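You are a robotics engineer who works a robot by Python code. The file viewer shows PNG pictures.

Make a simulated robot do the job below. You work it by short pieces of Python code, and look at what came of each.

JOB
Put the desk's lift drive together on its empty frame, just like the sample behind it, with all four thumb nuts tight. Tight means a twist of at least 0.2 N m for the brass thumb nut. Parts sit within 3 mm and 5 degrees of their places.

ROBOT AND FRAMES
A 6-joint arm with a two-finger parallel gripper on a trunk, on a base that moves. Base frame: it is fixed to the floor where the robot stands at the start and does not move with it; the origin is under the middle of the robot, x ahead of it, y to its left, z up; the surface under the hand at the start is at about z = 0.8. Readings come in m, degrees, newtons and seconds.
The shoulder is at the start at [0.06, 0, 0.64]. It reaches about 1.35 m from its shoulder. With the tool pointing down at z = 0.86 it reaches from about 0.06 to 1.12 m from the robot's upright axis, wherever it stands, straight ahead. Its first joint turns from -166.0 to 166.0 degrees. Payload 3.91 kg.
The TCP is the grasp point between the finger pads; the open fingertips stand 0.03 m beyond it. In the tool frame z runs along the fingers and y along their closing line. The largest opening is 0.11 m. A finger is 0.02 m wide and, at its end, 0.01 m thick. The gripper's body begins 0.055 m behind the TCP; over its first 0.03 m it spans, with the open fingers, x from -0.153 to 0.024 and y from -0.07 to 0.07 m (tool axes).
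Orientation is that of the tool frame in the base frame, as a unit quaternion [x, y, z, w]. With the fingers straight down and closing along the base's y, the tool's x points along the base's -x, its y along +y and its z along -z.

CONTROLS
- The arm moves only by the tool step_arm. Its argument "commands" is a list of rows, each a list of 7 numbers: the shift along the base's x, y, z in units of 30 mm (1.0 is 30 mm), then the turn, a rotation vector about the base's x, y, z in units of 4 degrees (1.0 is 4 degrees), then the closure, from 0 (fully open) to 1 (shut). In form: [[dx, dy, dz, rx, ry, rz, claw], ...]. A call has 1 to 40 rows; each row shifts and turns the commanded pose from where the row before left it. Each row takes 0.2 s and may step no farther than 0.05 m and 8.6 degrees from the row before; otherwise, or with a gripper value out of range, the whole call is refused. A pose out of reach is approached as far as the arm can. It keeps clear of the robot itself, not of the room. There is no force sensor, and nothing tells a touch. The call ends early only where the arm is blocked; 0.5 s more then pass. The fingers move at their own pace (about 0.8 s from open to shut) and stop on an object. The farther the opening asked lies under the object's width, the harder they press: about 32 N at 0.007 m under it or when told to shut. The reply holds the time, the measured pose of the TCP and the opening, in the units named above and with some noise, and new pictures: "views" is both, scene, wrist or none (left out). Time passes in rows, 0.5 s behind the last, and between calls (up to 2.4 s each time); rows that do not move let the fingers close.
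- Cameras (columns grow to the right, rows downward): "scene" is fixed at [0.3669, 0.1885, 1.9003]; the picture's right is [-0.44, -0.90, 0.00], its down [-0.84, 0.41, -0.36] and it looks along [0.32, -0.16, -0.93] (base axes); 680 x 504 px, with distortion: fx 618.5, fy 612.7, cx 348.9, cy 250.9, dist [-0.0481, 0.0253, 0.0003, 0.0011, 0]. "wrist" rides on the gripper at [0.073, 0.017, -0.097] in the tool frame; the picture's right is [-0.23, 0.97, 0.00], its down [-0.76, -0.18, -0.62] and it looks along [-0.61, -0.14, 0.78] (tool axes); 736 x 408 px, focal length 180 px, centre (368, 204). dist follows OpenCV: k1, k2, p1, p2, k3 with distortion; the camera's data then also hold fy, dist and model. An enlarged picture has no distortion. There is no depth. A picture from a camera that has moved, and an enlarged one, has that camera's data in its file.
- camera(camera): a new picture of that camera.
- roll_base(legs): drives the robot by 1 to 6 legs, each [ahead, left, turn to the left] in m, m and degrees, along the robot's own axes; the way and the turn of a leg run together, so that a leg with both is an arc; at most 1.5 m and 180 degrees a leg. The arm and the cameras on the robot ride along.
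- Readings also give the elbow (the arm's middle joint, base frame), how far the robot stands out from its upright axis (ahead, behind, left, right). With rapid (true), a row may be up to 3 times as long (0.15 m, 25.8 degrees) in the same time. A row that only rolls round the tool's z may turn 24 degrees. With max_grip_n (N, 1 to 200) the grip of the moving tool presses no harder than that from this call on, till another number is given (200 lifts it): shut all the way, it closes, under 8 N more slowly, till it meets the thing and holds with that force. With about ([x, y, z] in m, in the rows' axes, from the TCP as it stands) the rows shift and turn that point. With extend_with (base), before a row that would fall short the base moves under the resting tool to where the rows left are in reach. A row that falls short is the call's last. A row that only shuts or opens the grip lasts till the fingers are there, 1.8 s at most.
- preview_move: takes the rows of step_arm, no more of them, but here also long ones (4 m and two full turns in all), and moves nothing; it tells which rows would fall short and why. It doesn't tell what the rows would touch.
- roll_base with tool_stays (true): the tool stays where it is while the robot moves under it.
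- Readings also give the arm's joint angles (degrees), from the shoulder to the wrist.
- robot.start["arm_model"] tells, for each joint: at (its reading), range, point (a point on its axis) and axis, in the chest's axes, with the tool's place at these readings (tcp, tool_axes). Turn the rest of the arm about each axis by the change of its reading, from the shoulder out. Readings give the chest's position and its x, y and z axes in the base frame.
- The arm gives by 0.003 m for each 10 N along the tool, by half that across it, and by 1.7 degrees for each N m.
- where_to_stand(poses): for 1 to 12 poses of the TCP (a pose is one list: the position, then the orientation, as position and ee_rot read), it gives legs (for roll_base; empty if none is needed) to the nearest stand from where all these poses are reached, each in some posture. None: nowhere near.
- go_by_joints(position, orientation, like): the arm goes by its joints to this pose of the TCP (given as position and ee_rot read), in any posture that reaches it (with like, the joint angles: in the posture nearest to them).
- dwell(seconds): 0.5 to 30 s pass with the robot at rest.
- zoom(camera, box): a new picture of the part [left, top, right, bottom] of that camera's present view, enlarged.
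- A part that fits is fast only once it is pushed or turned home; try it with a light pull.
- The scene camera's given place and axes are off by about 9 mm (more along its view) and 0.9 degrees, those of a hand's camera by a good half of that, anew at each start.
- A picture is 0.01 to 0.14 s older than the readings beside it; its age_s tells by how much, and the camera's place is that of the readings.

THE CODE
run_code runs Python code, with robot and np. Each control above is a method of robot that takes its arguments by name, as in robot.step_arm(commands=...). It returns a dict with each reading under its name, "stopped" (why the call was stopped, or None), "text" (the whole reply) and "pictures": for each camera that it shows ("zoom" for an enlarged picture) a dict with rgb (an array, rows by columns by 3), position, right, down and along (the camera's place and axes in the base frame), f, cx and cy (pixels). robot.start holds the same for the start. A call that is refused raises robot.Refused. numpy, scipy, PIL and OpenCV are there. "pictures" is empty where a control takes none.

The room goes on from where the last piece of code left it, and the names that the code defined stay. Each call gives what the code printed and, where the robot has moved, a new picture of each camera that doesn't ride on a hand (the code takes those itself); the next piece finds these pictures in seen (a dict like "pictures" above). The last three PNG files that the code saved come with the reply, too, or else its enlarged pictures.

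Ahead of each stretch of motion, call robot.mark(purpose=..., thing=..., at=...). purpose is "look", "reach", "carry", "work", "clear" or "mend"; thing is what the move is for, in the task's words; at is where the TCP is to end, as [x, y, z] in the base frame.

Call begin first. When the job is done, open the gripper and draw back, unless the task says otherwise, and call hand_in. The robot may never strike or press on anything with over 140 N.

Request:
begin()

```text
The code runs in /workdir/runs/start0.
time_s: 0.0
position: [0.4043, -0.437, 1.1535]
ee_rot: [-0.001, 1.0, 0.0, -0.001]
opening: 0.1099
joint angles: [51.7, -2.7, 0.0, 84.2, 0.0, 98.4, -51.7]
elbow: [0.0703, -0.0134, 1.2348]
robot x, y, heading: [0.0008, 0.0009, -0.3]
stands out: [0.56, 0.305, 0.305, 0.505]
chest position: [0.0616, -0.0009, 0.6393]
chest axes: [[1.0, 0.0, -0.0021], [0.0, 1.0, 0.0014], [0.0021, -0.0014, 1.0]]
at 0 s; pictures: scene
```

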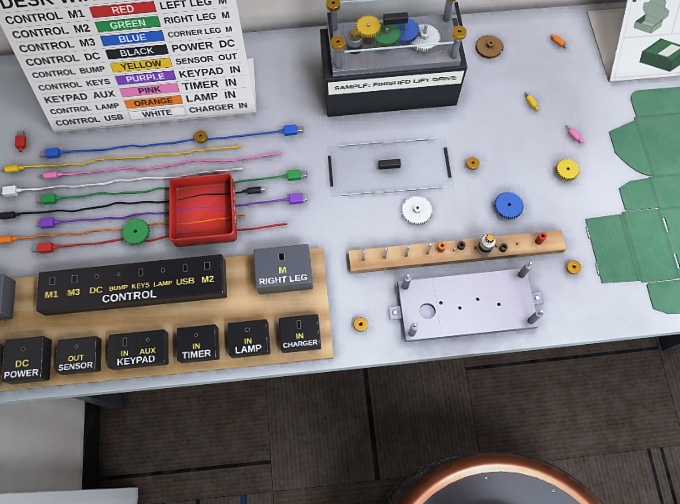

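```python
import json
from PIL import Image
print(robot.start.keys())
print(robot.start['text'])
print(robot.start['arm_model'])
p=robot.start['pictures']['scene']
print({k:v for k,v in p.items() if k!='rgb'})
def sv(img,name):
    Image.fromarray(img).save(name)
Z={}
for n,b in dict(sample=[310,0,480,126],frame=[380,220,560,354],mid=[320,120,600,300]).items():
    r=robot.zoom(camera='scene',box=b)
    Z[n]=r['pictures']['zoom']
    print(r['text'])
    print({k:v for k,v in Z[n].items() if k!='rgb'},Z[n]['rgb'].shape)
    sv(Z[n]['rgb'],n+'.png')
```

```text
dict_keys(['stopped', 'text', 'time_s', 'position', 'ee_rot', 'opening', 'joint angles', 'elbow', 'robot x, y, heading', 'stands out', 'chest position', 'chest axes', 'pictures', 'arm_model'])
time_s: 0.0
position: [0.4043, -0.437, 1.1535]
ee_rot: [-0.001, 1.0, 0.0, -0.001]
opening: 0.1099
joint angles: [51.7, -2.7, 0.0, 84.2, 0.0, 98.4, -51.7]
elbow: [0.0703, -0.0134, 1.2348]
robot x, y, heading: [0.0008, 0.0009, -0.3]
stands out: [0.56, 0.305, 0.305, 0.505]
chest position: [0.0616, -0.0009, 0.6393]
chest axes: [[1.0, 0.0, -0.0021], [0.0, 1.0, 0.0014], [0.0021, -0.0014, 1.0]]
{'at': [51.74, -2.74, 0.0, 84.23, 0.03, 98.44, -51.73], 'range': [[-164.0, 164.0], [-84.0, 118.0], [0.0, 0.0], [2.0, 147.0], [-164.0, 164.0], [-115.0, 115.0], [-172.0, 172.0]], 'point': [[-0.001, 0.0007, -0.1494], [-0.0013, 0.0009, 0.0006], [-0.0069, 0.0078, 0.1783], [0.0085, -0.0123, 0.595], [0.1114, -0.1428, 0.6671], [0.3391, -0.4317, 0.723], [0.3393, -0.4318, 0.653]], 'axis': [[0.0021, -0.0014, -1.0], [0.7852, 0.6192, 0.0008], [0.0, 0.0, 0.0], [0.7852, 0.6192, 0.0008], [0.6121, -0.7764, 0.1503], [0.7852, 0.6193, 0.0012], [0.0032, -0.002, -1.0]], 'slides': [False, False, False, False, False, False, False], 'tcp': [0.3398, -0.4321, 0.518],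 'tool_axes': [[-1.0, 0.0001, -0.0032], [0.0001, 1.0, -0.002], [0.0032, -0.002, -1.0]]}
{'position': array([0.3669, 0.1885, 1.9003]), 'right': array([-0.4434, -0.8963,  0.    ]), 'down': array([-0.836 ,  0.4135, -0.3608]), 'along': array([ 0.3234, -0.16  , -0.9326]), 'f': 618.5, 'cx': 348.9, 'cy': 250.9, 'fy': 612.7, 'dist': array([-0.0481,  0.0253,  0.0003,  0.0011,  0.    ]), 'model': 'radial', 'age_s': 0.117}
3.92 times; it has an f, cx and cy of its own
{'position': array([0.3669, 0.1885, 1.9003]), 'right': array([-0.4434, -0.8963,  0.    ]), 'down': array([-0.836 ,  0.4135, -0.3608]), 'along': array([ 0.3234, -0.16  , -0.9326]), 'f': 2424.2, 'cx': 158.0, 'cy': 1001.9, 'age_s': 0.117} (507, 680, 3)
3.72 times; it has an f, cx and cy of its own
{'position': array([0.3669, 0.1885, 1.9003]), 'right': array([-0.4434, -0.8963,  0.    ]), 'down': array([-0.836 ,  0.4135, -0.3608]), 'along': array([ 0.3234, -0.16  , -0.9326]), 'f': 2303.9, 'cx': -113.2, 'cy': 116.8, 'age_s': 0.117} (507, 680, 3)
2.41 times; it has an f, cx and cy of its own
{'position': array([0.3669, 0.1885, 1.9003]), 'right': array([-0.4434, -0.8963,  0.    ]), 'down': array([-0.836 ,  0.4135, -0.3608]), 'along': array([ 0.3234, -0.16  , -0.9326]), 'f': 1491.0, 'cx': 69.9, 'cy': 353.8, 'age_s': 0.117} (507, 680, 3)
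at 0 s; pictures: sample.png, frame.png, mid.png
```

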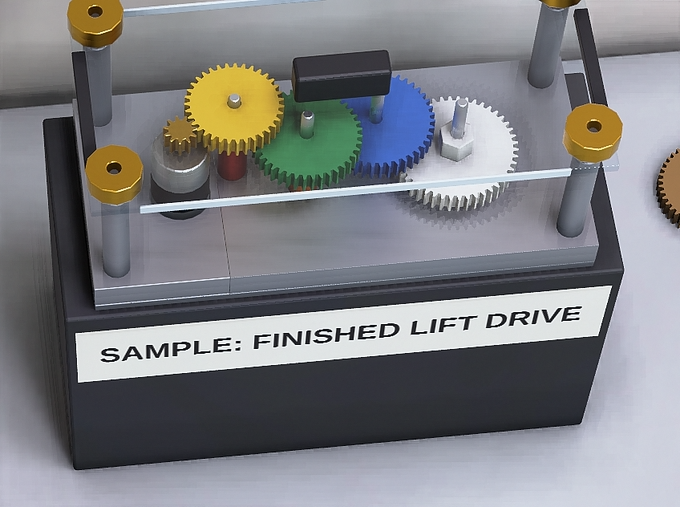

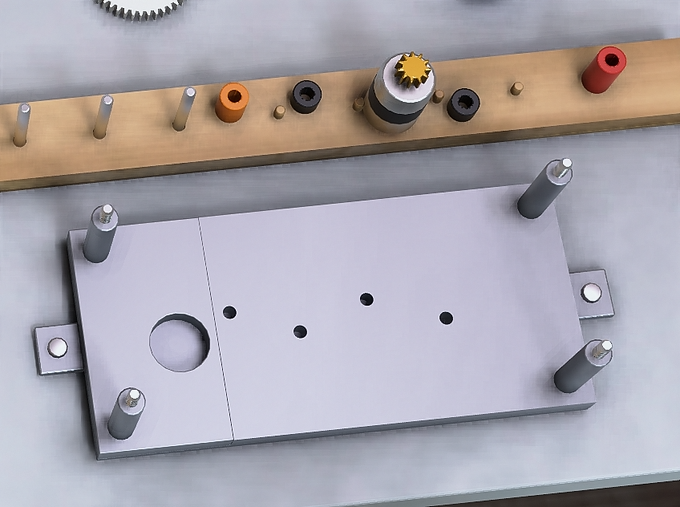

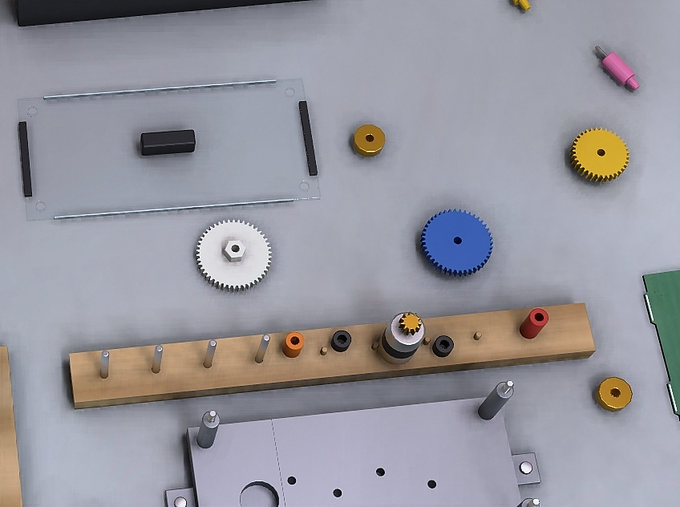

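```python
def zoom(box,name,cam='scene',scale=1):
    r=robot.zoom(camera=cam,box=box)
    z=r['pictures']['zoom']
    Z[name]=z
    im=Image.fromarray(z['rgb'])
    if scale!=1: im=im.resize((int(im.width*scale),int(im.height*scale)),Image.LANCZOS)
    im.save(name+'.png')
    return z
zoom([335,0,415,60],'s1',scale=1.6)
zoom([375,0,455,60],'s2',scale=1.6)
zoom([425,215,555,275],'r1',scale=1.6)
```

```text
at 0 s; pictures: s1.png, s2.png, r1.png
```

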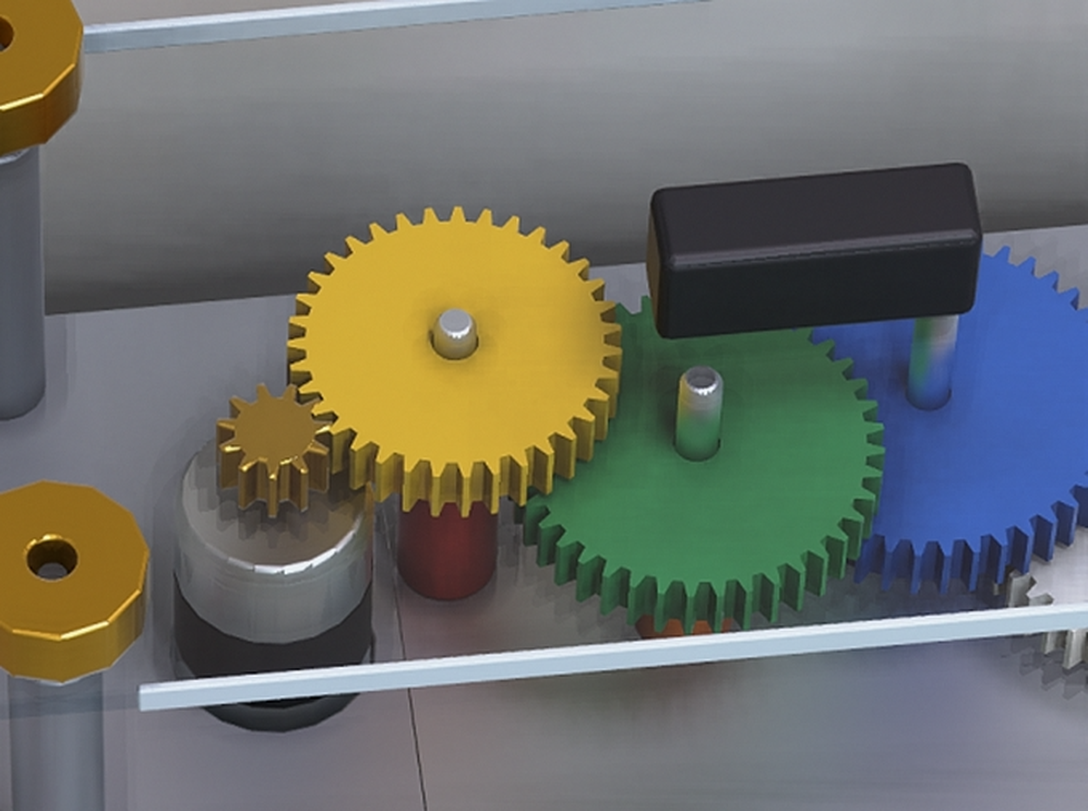

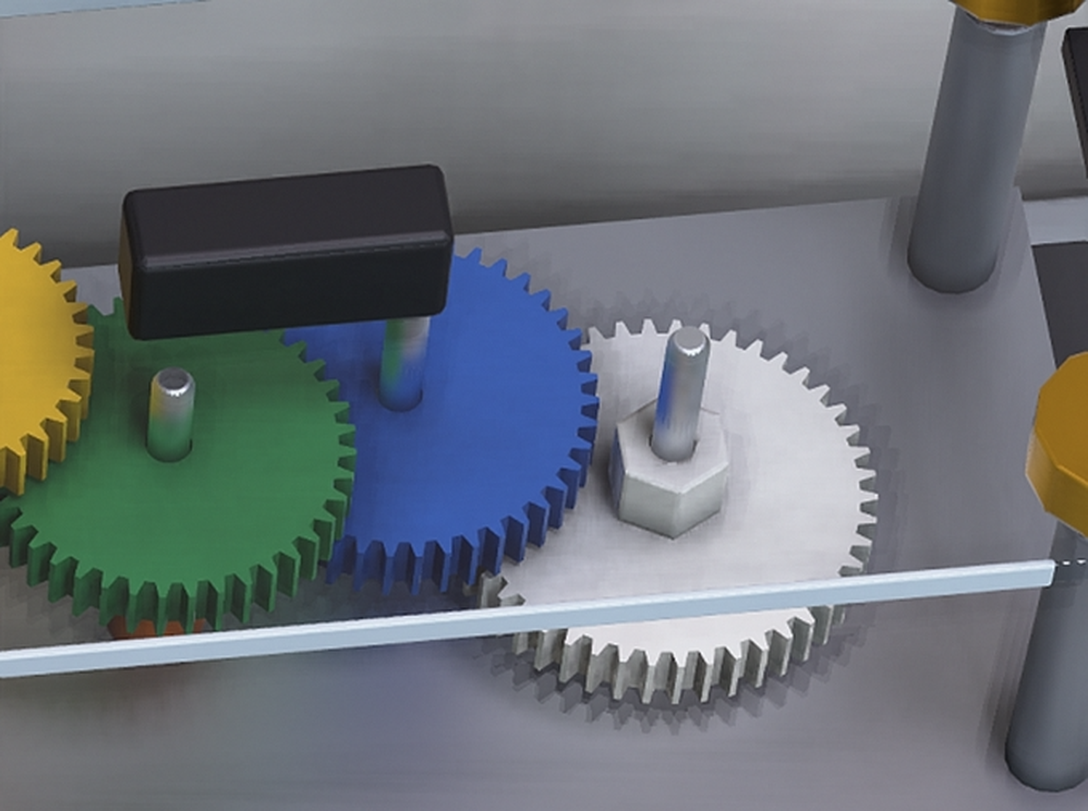

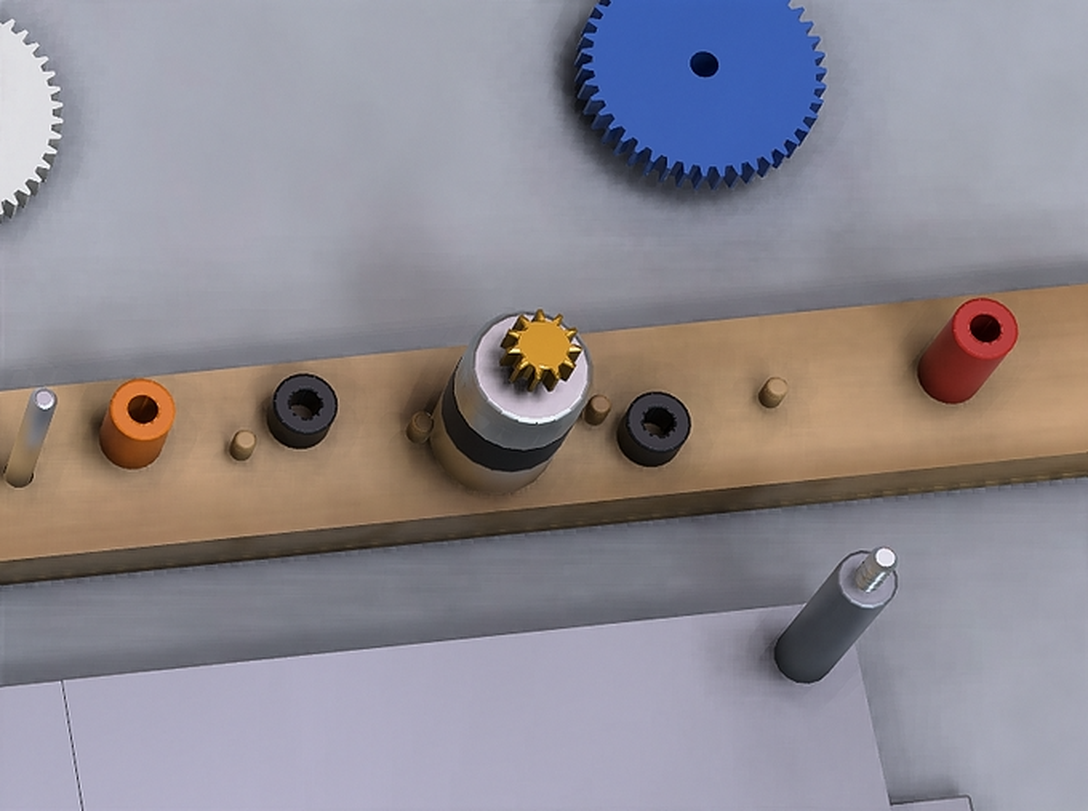

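```python
zoom([345,225,455,280],'r2',scale=1.6)
zoom([100,110,250,260],'left',scale=1.6)
zoom([450,15,600,200],'right',scale=1.6)
```

```text
at 0 s; pictures: r2.png, left.png, right.png
```

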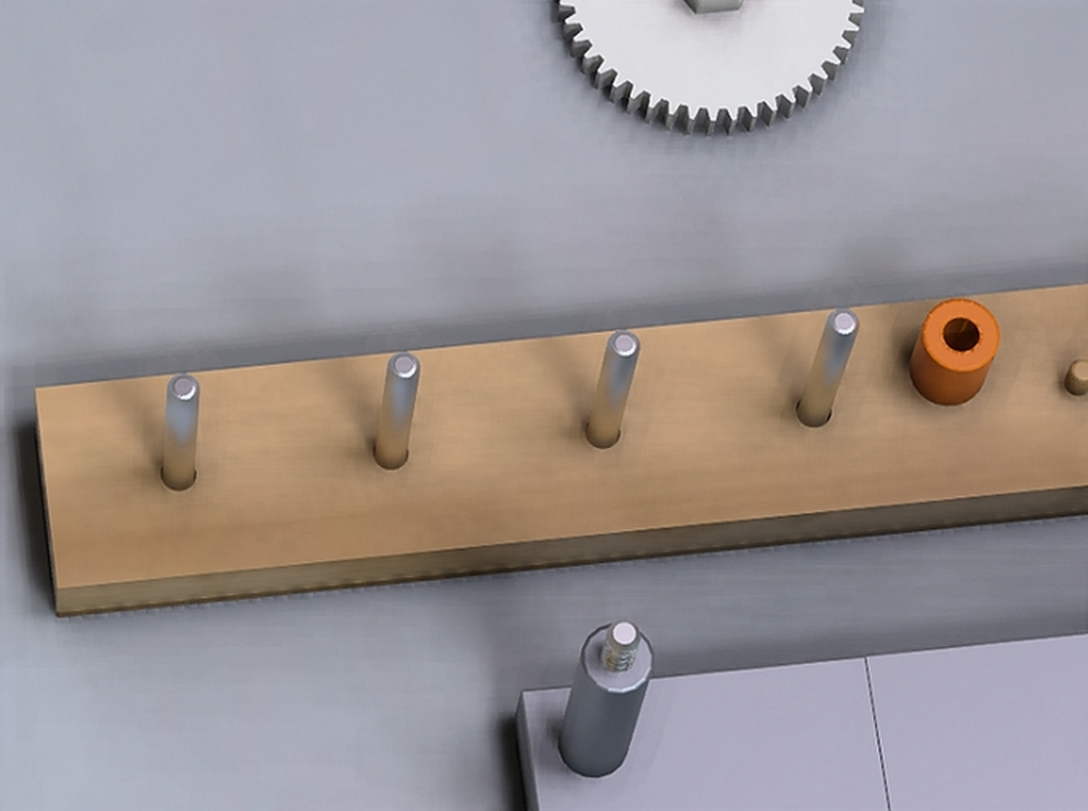

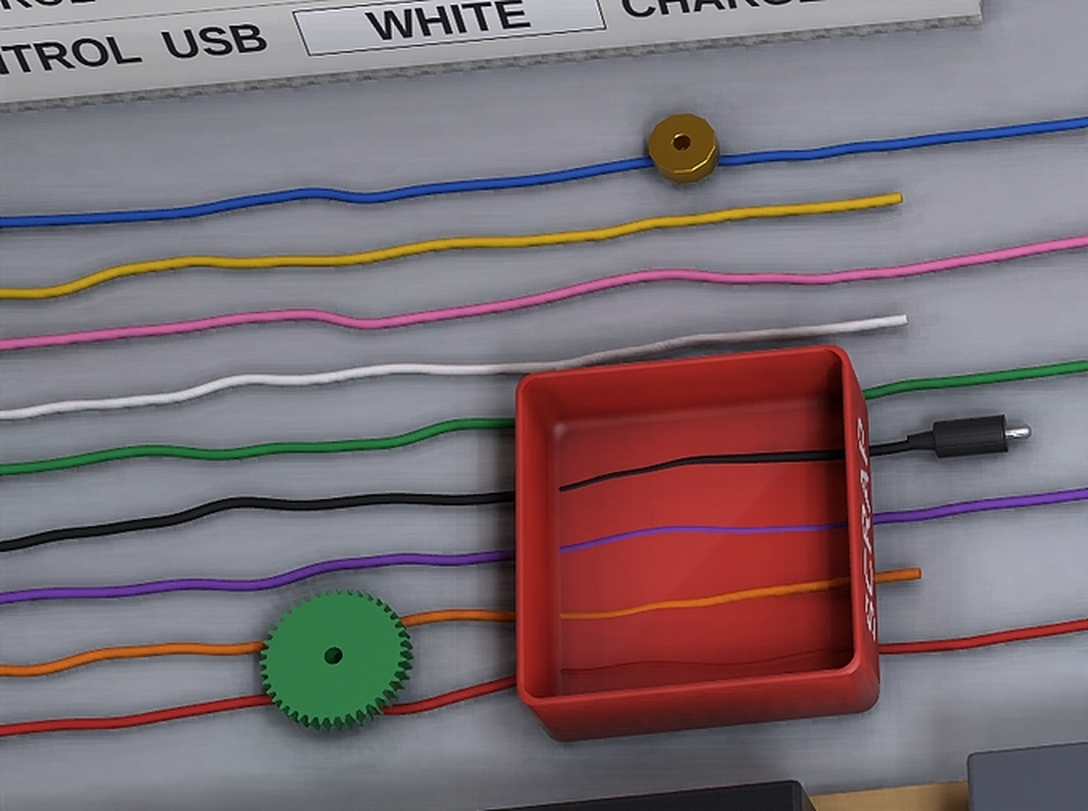

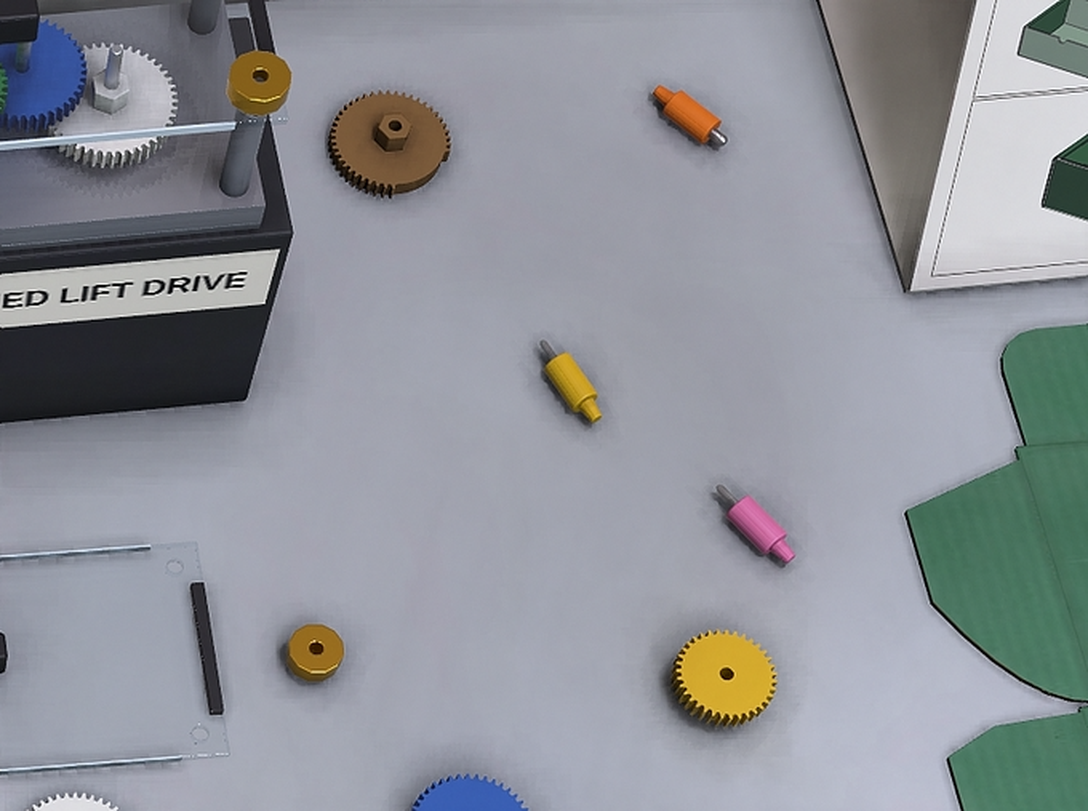

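```python
r=robot.camera(camera='wrist')
w=r['pictures']['wrist']
print({k:v for k,v in w.items() if k!='rgb'})
Image.fromarray(w['rgb']).resize((1472,816),Image.LANCZOS).save('w0.png')
zoom([320,130,490,205],'cover',scale=1.6)
zoom([335,270,445,350],'fl',scale=1.6)
```

```text
{'position': array([ 0.3332, -0.4194,  1.2514]), 'right': array([0.2271, 0.9738, 0.0012]), 'down': array([ 0.7623, -0.1786,  0.6221]), 'along': array([ 0.606 , -0.1404, -0.783 ]), 'f': 180.1, 'cx': 368.0, 'cy': 204.0, 'age_s': 0.135}
at 0 s; pictures: w0.png, cover.png, fl.png
```

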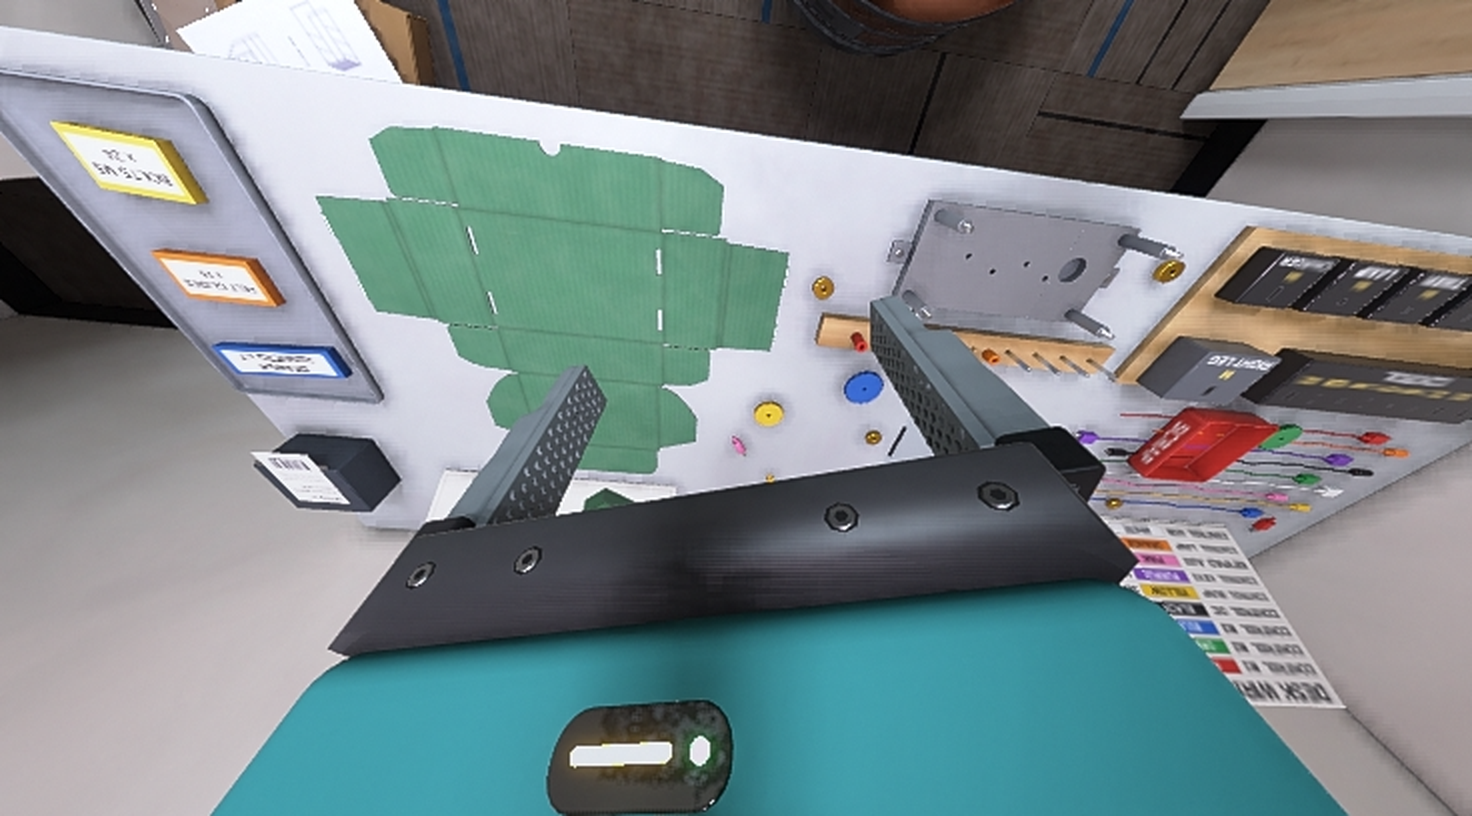

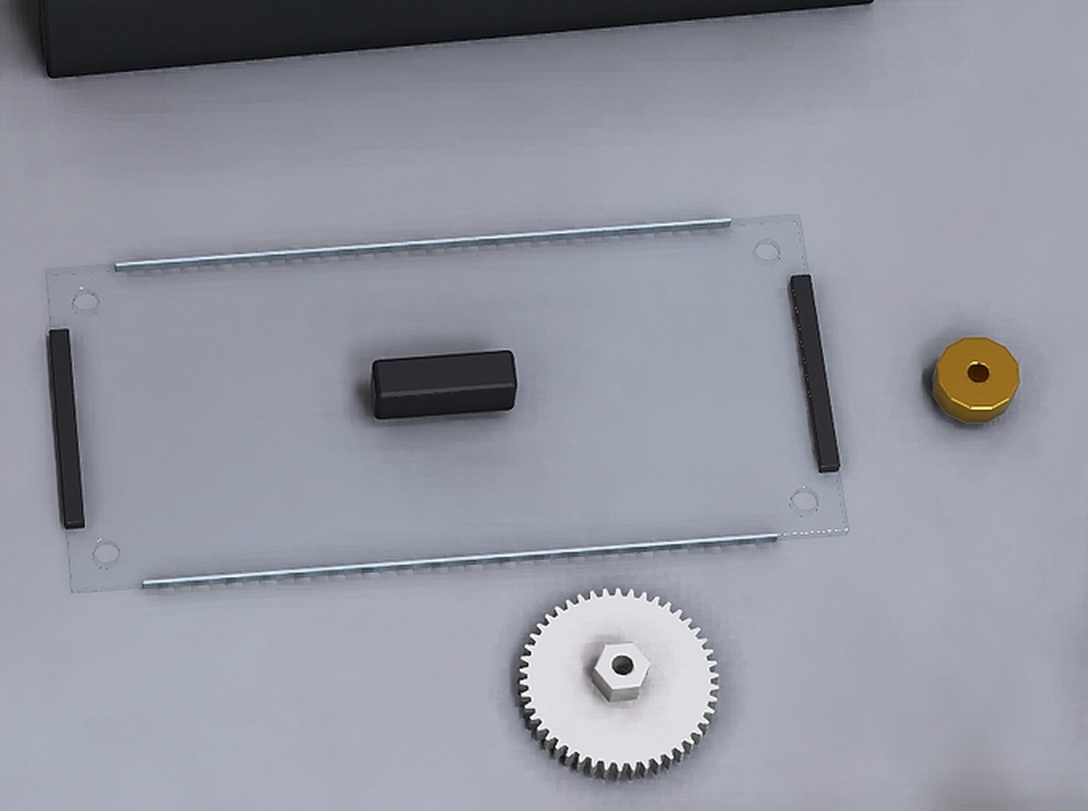

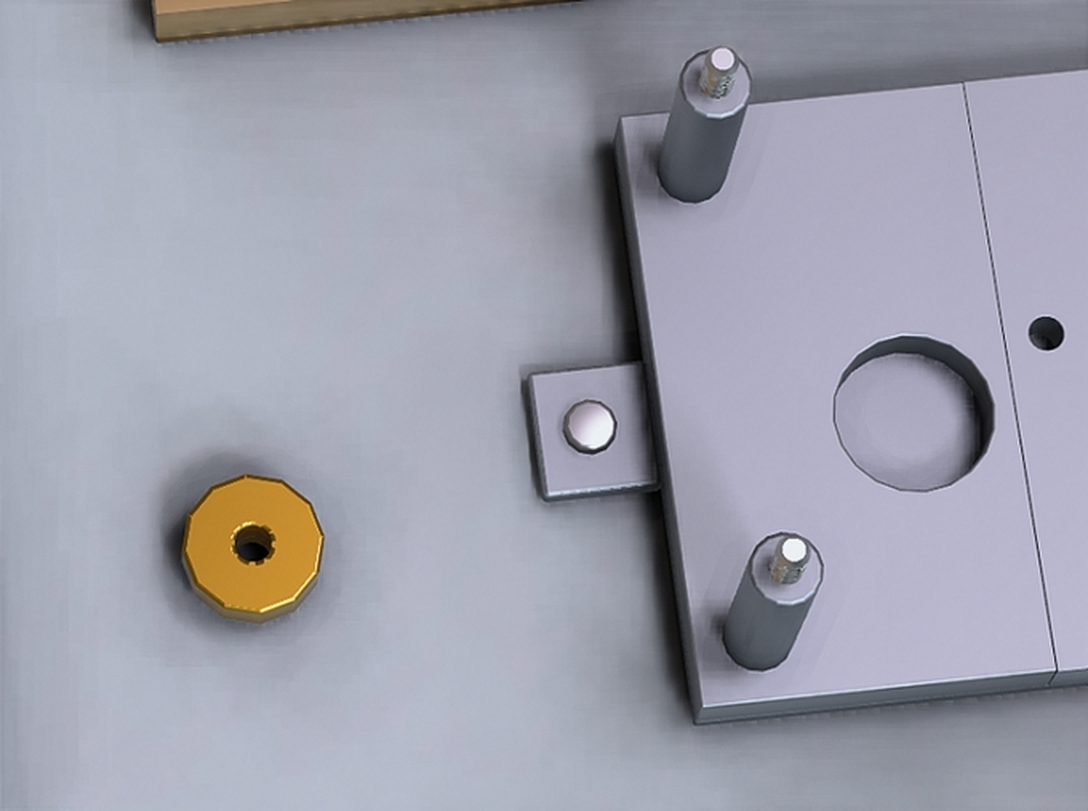

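```python
import cv2
from scipy.spatial.transform import Rotation as Rot
def ray(c,u,v):
    if 'dist' in c and c['dist'] is not None:
        K=np.array([[c['f'],0,c['cx']],[0,c.get('fy',c['f']),c['cy']],[0,0,1]])
        x,y=cv2.undistortPoints(np.array([[[u,v]]],float),K,np.array(c['dist']))[0,0]
    else:
        x=(u-c['cx'])/c['f']; y=(v-c['cy'])/c['f']
    d=x*np.array(c['right'])+y*np.array(c['down'])+np.array(c['along'])
    return np.array(c['position']),d/np.linalg.norm(d)
def bp(c,u,v,z,s=1):
    o,d=ray(c,(u+0.5)/s-0.5,(v+0.5)/s-0.5)
    return o+d*(z-o[2])/d[2]
np.set_printoptions(precision=4,suppress=True,linewidth=160)
S=robot.start['pictures']['scene']
for n,(u,v,z) in dict(green=(136,231,.82),nutA=(201,136,.81),nutB=(473,162,.81),nutC=(574,267,.81),nutD=(360,324,.81),yellow=(568,168,.82),blue=(509,204,.82),white=(417,209,.81),cover=(389,163,.82),brown=(490,45,.81),motor=(489,238,.87),red=(541,236,.85),ax1=(364,251,.86),ax4=(431,245,.86),edge1=(0,403,.8),edge2=(680,335,.8),sampleL=(329,115,.8),sampleR=(458,105,.8)).items():
    print(n,bp(S,u,v,z))
F=Z['frame']
for n,(u,v) in dict(mh=(179,342),h1=(229,312),h2=(300,331),h3=(366,299),h4=(446,318),c1=(68,231),c2=(99,454),c3=(595,402)).items():
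    print(n,bp(F,u,v,.812))
```

```text
green [0.9587 0.3493 0.82  ]
nutA [1.1079 0.1602 0.81  ]
nutB [ 0.8077 -0.3075  0.81  ]
nutC [ 0.528  -0.3634  0.81  ]
nutD [0.6079 0.0469 0.81  ]
yellow [ 0.7084 -0.4663  0.82  ]
blue [ 0.6923 -0.3181  0.82  ]
white [ 0.7653 -0.1562  0.81  ]
cover [ 0.8756 -0.1519  0.82  ]
brown [ 1.0457 -0.4918  0.81  ]
motor [ 0.6347 -0.226   0.87  ]
red [ 0.6007 -0.3225  0.85  ]
ax1 [ 0.7154 -0.0143  0.86  ]
ax4 [ 0.6721 -0.1284  0.86  ]
edge1 [0.7614 0.6814 0.8   ]
edge2 [ 0.3305 -0.4695  0.8   ]
sampleL [ 1.0429 -0.0994  0.8   ]
sampleR [ 0.9452 -0.3542  0.8   ]
mh [ 0.5754 -0.0738  0.812 ]
h1 [ 0.5779 -0.1031  0.812 ]
h2 [ 0.5541 -0.1295  0.812 ]
h3 [ 0.5538 -0.1667  0.812 ]
h4 [ 0.5281 -0.1969  0.812 ]
c1 [ 0.6498 -0.0519  0.812 ]
c2 [ 0.5438 -0.0125  0.812 ]
c3 [ 0.46   -0.2395  0.812 ]
at 0 s; pictures: none, as the robot has not moved
```

```python
zoom([435,85,605,180],'wa',cam='wrist',scale=1.6)
zoom([355,130,478,240],'wb',cam='wrist',scale=1.6)
zoom([550,195,710,285],'wc',cam='wrist',scale=1.6)
for n in ['wa','wb','wc']: print({k:v for k,v in Z[n].items() if k!='rgb'},Z[n]['rgb'].shape)
```

```text
{'position': array([ 0.3332, -0.4194,  1.2514]), 'right': array([0.2271, 0.9738, 0.0012]), 'down': array([ 0.7623, -0.1786,  0.6221]), 'along': array([ 0.606 , -0.1404, -0.783 ]), 'f': 773.4, 'cx': -284.8, 'cy': 511.1, 'age_s': 0.135} (408, 736, 3)
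{'position': array([ 0.3332, -0.4194,  1.2514]), 'right': array([0.2271, 0.9738, 0.0012]), 'down': array([ 0.7623, -0.1786,  0.6221]), 'along': array([ 0.606 , -0.1404, -0.783 ]), 'f': 667.9, 'cx': 188.1, 'cy': 274.5, 'age_s': 0.135} (408, 736, 3)
{'position': array([ 0.3332, -0.4194,  1.2514]), 'right': array([0.2271, 0.9738, 0.0012]), 'down': array([ 0.7623, -0.1786,  0.6221]), 'along': array([ 0.606 , -0.1404, -0.783 ]), 'f': 816.3, 'cx': -819.7, 'cy': 40.8, 'age_s': 0.135} (408, 736, 3)
at 0 s; pictures: wa.png, wb.png, wc.png
```

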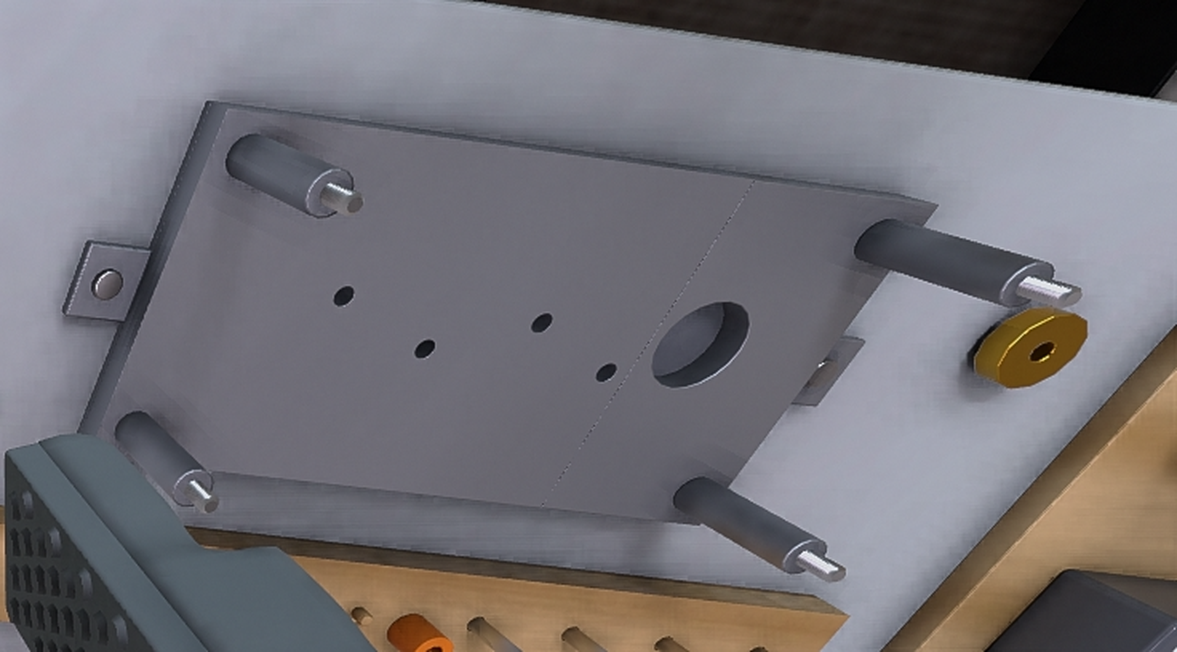

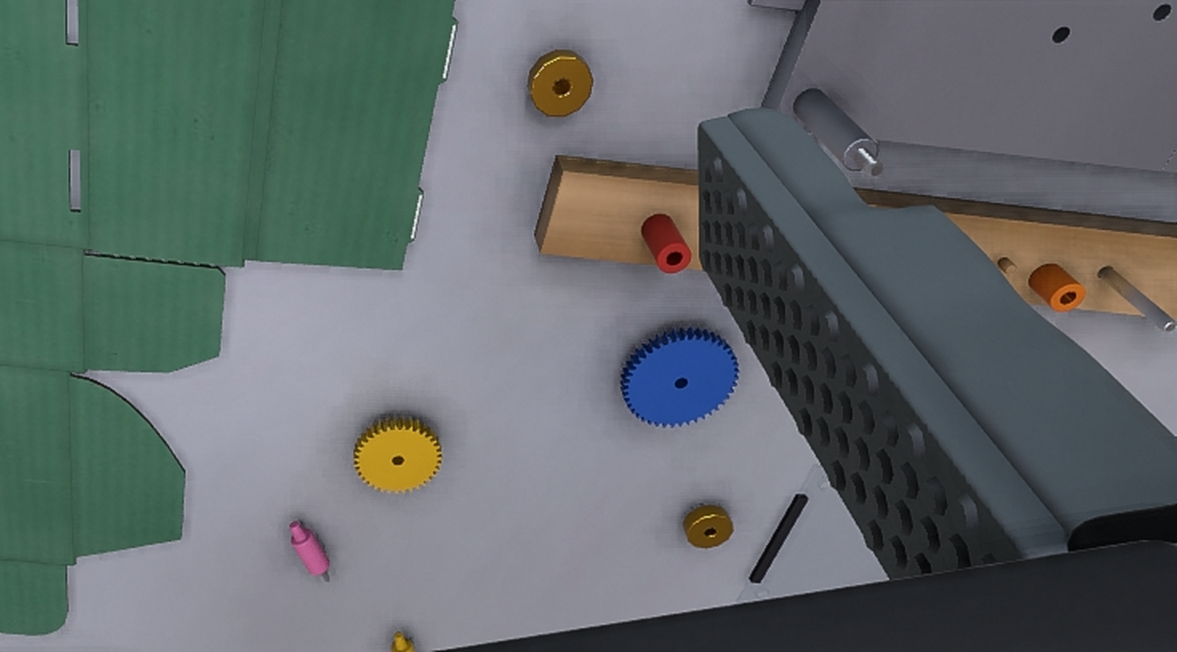

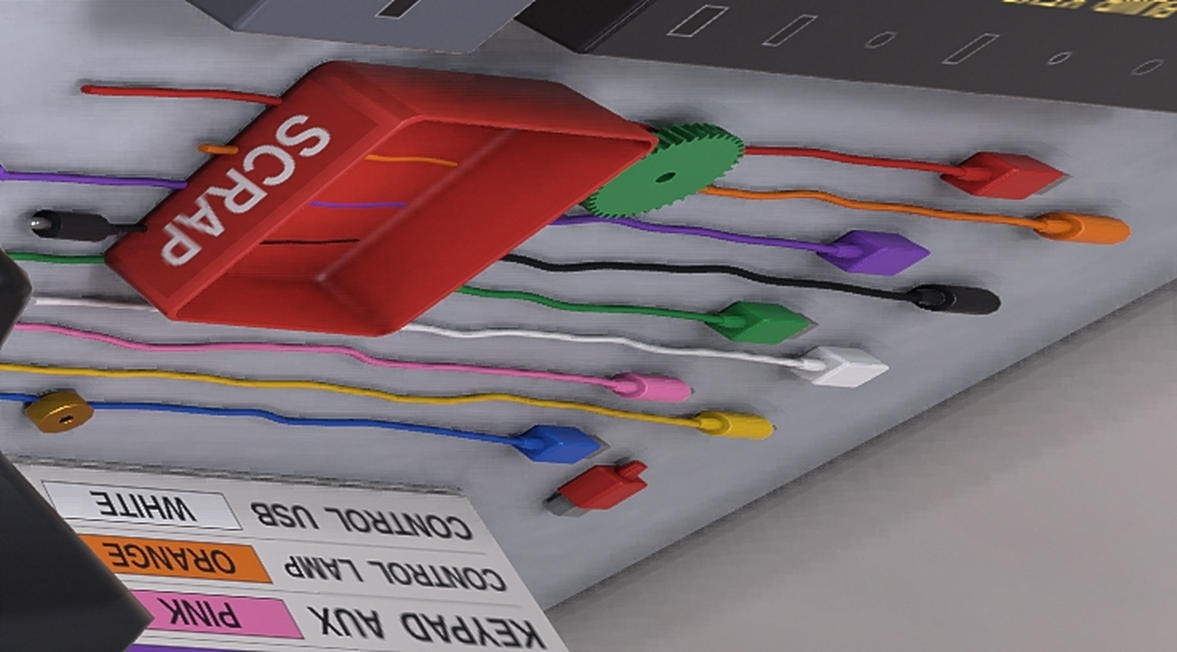

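```python
for i in range(5):
    r=robot.camera(camera='wrist')
    w=r['pictures']['wrist']
    print(list(r.keys()),r['text'][:200].replace('\n',' | '))
    print(w['position'],w['right'],w['down'],w['along'])
print([m for m in dir(robot) if not m.startswith('_')])
r=robot.preview_move(commands=[[0,0,0,0,0,0,0]])
print(r)
```

```text
['stopped', 'text', 'taken', 'pictures'] taken
[ 0.3332 -0.4194  1.2514] [0.2271 0.9738 0.0012] [ 0.7623 -0.1786  0.6221] [ 0.606  -0.1404 -0.783 ]
['stopped', 'text', 'taken', 'pictures'] taken
[ 0.3332 -0.4194  1.2514] [0.2271 0.9738 0.0012] [ 0.7623 -0.1786  0.6221] [ 0.606  -0.1404 -0.783 ]
['stopped', 'text', 'taken', 'pictures'] taken
[ 0.3332 -0.4194  1.2514] [0.2271 0.9738 0.0012] [ 0.7623 -0.1786  0.6221] [ 0.606  -0.1404 -0.783 ]
['stopped', 'text', 'taken', 'pictures'] taken
[ 0.3332 -0.4194  1.2514] [0.2271 0.9738 0.0012] [ 0.7623 -0.1786  0.6221] [ 0.606  -0.1404 -0.783 ]
['stopped', 'text', 'taken', 'pictures'] taken
[ 0.3332 -0.4194  1.2514] [0.2271 0.9738 0.0012] [ 0.7623 -0.1786  0.6221] [ 0.606  -0.1404 -0.783 ]
['Refused', 'start']
{'stopped': None, 'text': 'every row is in reach', 'every row is in reach': '', 'pictures': {}}
at 0 s; pictures: scene
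```

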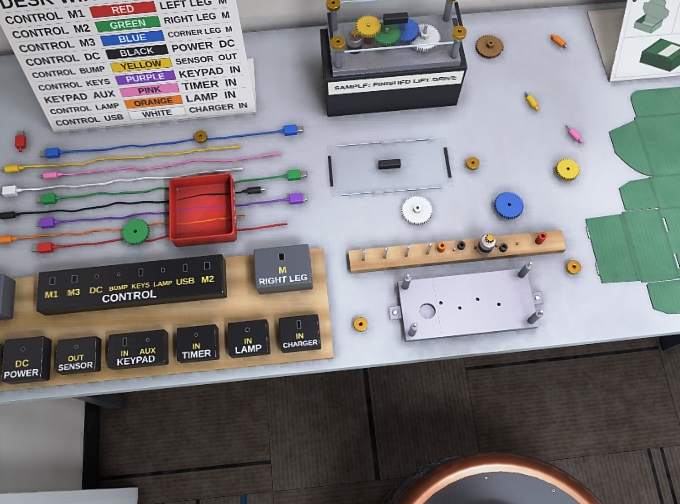

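```python
from scipy.optimize import least_squares
from scipy import ndimage as ndi
def proj(c,P):
    P=np.atleast_2d(np.array(P,float))-np.array(c['position'])
    x=P@np.array(c['right']); y=P@np.array(c['down']); z=P@np.array(c['along'])
    x=x/z;y=y/z
    if c.get('dist') is not None:
        k1,k2,p1,p2,k3=c['dist']; r2=x*x+y*y; k=1+k1*r2+k2*r2*r2+k3*r2**3
        x,y=x*k+2*p1*x*y+p2*(r2+2*x*x), y*k+p1*(r2+2*y*y)+2*p2*x*y
    return np.stack([c['f']*x+c['cx'],c.get('fy',c['f'])*y+c['cy']],1)
def tri(obs):
    A=np.zeros((3,3));b=np.zeros(3)
    for c,u,v in obs:
        o,d=ray(c,u,v);M=np.eye(3)-np.outer(d,d);A+=M;b+=M@o
    P=np.linalg.solve(A,b)
    e=[np.linalg.norm(np.cross(P-ray(c,u,v)[0],ray(c,u,v)[1])) for c,u,v in obs]
    return P,np.array(e)
def darkc(c,u,v,r=12,bright=False):
    g=cv2.cvtColor(c['rgb'],cv2.COLOR_RGB2GRAY).astype(float)
    if bright: g=255-g
    u0,v0=int(round(u)),int(round(v))
    a=g[max(v0-r,0):v0+r+1,max(u0-r,0):u0+r+1]
    bg=np.median(np.r_[a[0],a[-1],a[:,0],a[:,-1]]); lo=a[r-2:r+3,r-2:r+3].mean()
    lo=max(lo,np.percentile(a,3))
    m=np.clip((bg-a)/(bg-lo)*2-0.5,0,1)
    lab,n=ndi.label(m>0.2); k=lab[r,r]
    mm=ndi.binary_fill_holes(lab==k)
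    m=np.where(ndi.binary_erosion(mm,iterations=2),1,m)*ndi.binary_dilation(mm)
    cy,cx=ndi.center_of_mass(m)
    return max(u0-r,0)+cx,max(v0-r,0)+cy,2*np.sqrt(m.sum()/np.pi)
def u16(u,v,s=1.6): return ((u+.5)/s-.5,(v+.5)/s-.5)
for n,a,b in [('h1',(229,312),(606,372)),('h2',(300,331),(541,323)),('h3',(366,299),(424,349)),('h4',(446,318),(343,296))]:
    p=darkc(F,*a);q=darkc(Z['wa'],*u16(*b))
    P,e=tri([(F,*p[:2]),(Z['wa'],*q[:2])])
    print(n,p,q,P,e, p[2]/F['f']*((P-F['position'])@F['along']))
for n,a,b in [('pFL',(134,395),(1070,294)),('pBL',(107,209),(838,573)),('pBR',(566,163),(208,504)),('pFR',(607,345),(351,203)),('cFL',(99,454),(938,206)),('cFR',(595,402),(227,110))]:
    print(n,tri([(F,*a),(Z['wa'],*u16(*b))]))
M=Z['mid']
for n,a,b in [('yel',(601,152),(398,461)),('blue',(458,240),(681,383)),('nutB',(370,138),(710,531)),('nutC',(615,393),(561,87)),('red',(539,317),(674,258)),('or',(295,341),(1068,297)),('ax4',(266,337),(1170,326))]:
    print(n,tri([(M,*a),(Z['wb'],*u16(*b))]))
print('green',tri([(Z['left'],*u16(333,656)),(Z['wc'],*u16(665,178))]))
print('nutA',tri([(Z['left'],*u16(681,142)),(Z['wc'],*u16(66,418))]))
print('nutD',tri([(Z['fl'],*u16(254,544)),(Z['wa'],*u16(1042,351))]))
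```

```text
h1 (np.float64(229.20463288235976), np.float64(311.94683762048544), np.float64(13.10456652258731)) (np.float64(378.58364146827904), np.float64(232.72094237098165), np.float64(11.180124149427105)) [ 0.5669 -0.097   0.823 ] [0.009 0.009] 0.00634260397879666
h2 (np.float64(299.82791675794084), np.float64(331.2677590361446), np.float64(13.136794578013216)) (np.float64(338.3742454244848), np.float64(201.67489810827436), np.float64(11.755537050635603)) [ 0.5435 -0.123   0.8231] [0.0088 0.0088] 0.006338278760791201
h3 (np.float64(366.20583846120746), np.float64(298.92080209991826), np.float64(13.022397597211171)) (np.float64(265.2280876811693), np.float64(217.8925764430897), np.float64(11.464838379933898)) [ 0.5435 -0.1599  0.8232] [0.0087 0.0087] 0.006315415503742391
h4 (np.float64(445.7407560477814), np.float64(317.65741163875896), np.float64(13.05538636475974)) (np.float64(214.52990228324182), np.float64(184.79773000128088), np.float64(11.951311554620911)) [ 0.5184 -0.1898  0.8235] [0.0084 0.0084] 0.006311091721656548
pFL (array([ 0.5396, -0.0229,  0.8864]), array([0.0091, 0.0091]))
pBL (array([ 0.6225, -0.0525,  0.8873]), array([0.0096, 0.0096]))
pBR (array([ 0.5489, -0.2557,  0.887 ]), array([0.0082, 0.0082]))
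pFR (array([ 0.466 , -0.2263,  0.888 ]), array([0.0078, 0.0078]))
cFL (array([ 0.5334, -0.0082,  0.8222]), array([0.0089, 0.0089]))
cFR (array([ 0.4517, -0.2329,  0.8236]), array([0.0075, 0.0075]))
yel (array([ 0.6998, -0.456 ,  0.8227]), array([0.0089, 0.0089]))
blue (array([ 0.682 , -0.3102,  0.8241]), array([0.0092, 0.0092]))
nutB (array([ 0.7943, -0.295 ,  0.8194]), array([0.0101, 0.0101]))
nutC (array([ 0.5195, -0.3541,  0.8207]), array([0.0076, 0.0076]))
red (array([ 0.5914, -0.3191,  0.8527]), array([0.0083, 0.0083]))
or (array([ 0.658 , -0.1464,  0.8436]), array([0.0092, 0.0092]))
ax4 (array([ 0.6624, -0.1198,  0.8709]), array([0.0094, 0.0094]))
green (array([0.9433, 0.3544, 0.826 ]), array([0.0121, 0.0121]))
nutA (array([1.0879, 0.1686, 0.8222]), array([0.0129, 0.0129]))
nutD (array([0.5957, 0.05  , 0.8197]), array([0.0099, 0.0099]))
at 0 s; pictures: none, as the robot has not moved
```

```python
zoom([315,0,428,84],'s3',scale=2)
zoom([365,0,478,84],'s4',scale=2)
zoom([392,258,505,342],'f1',scale=2)
zoom([442,250,555,334],'f2',scale=2)
Image.fromarray(Z['s3']['rgb']).resize((1360,1014),Image.LANCZOS).save('s3.png')
Image.fromarray(Z['s4']['rgb']).resize((1360,1014),Image.LANCZOS).save('s4.png')
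```

```text
at 0 s; pictures: f2.png, s3.png, s4.png
```

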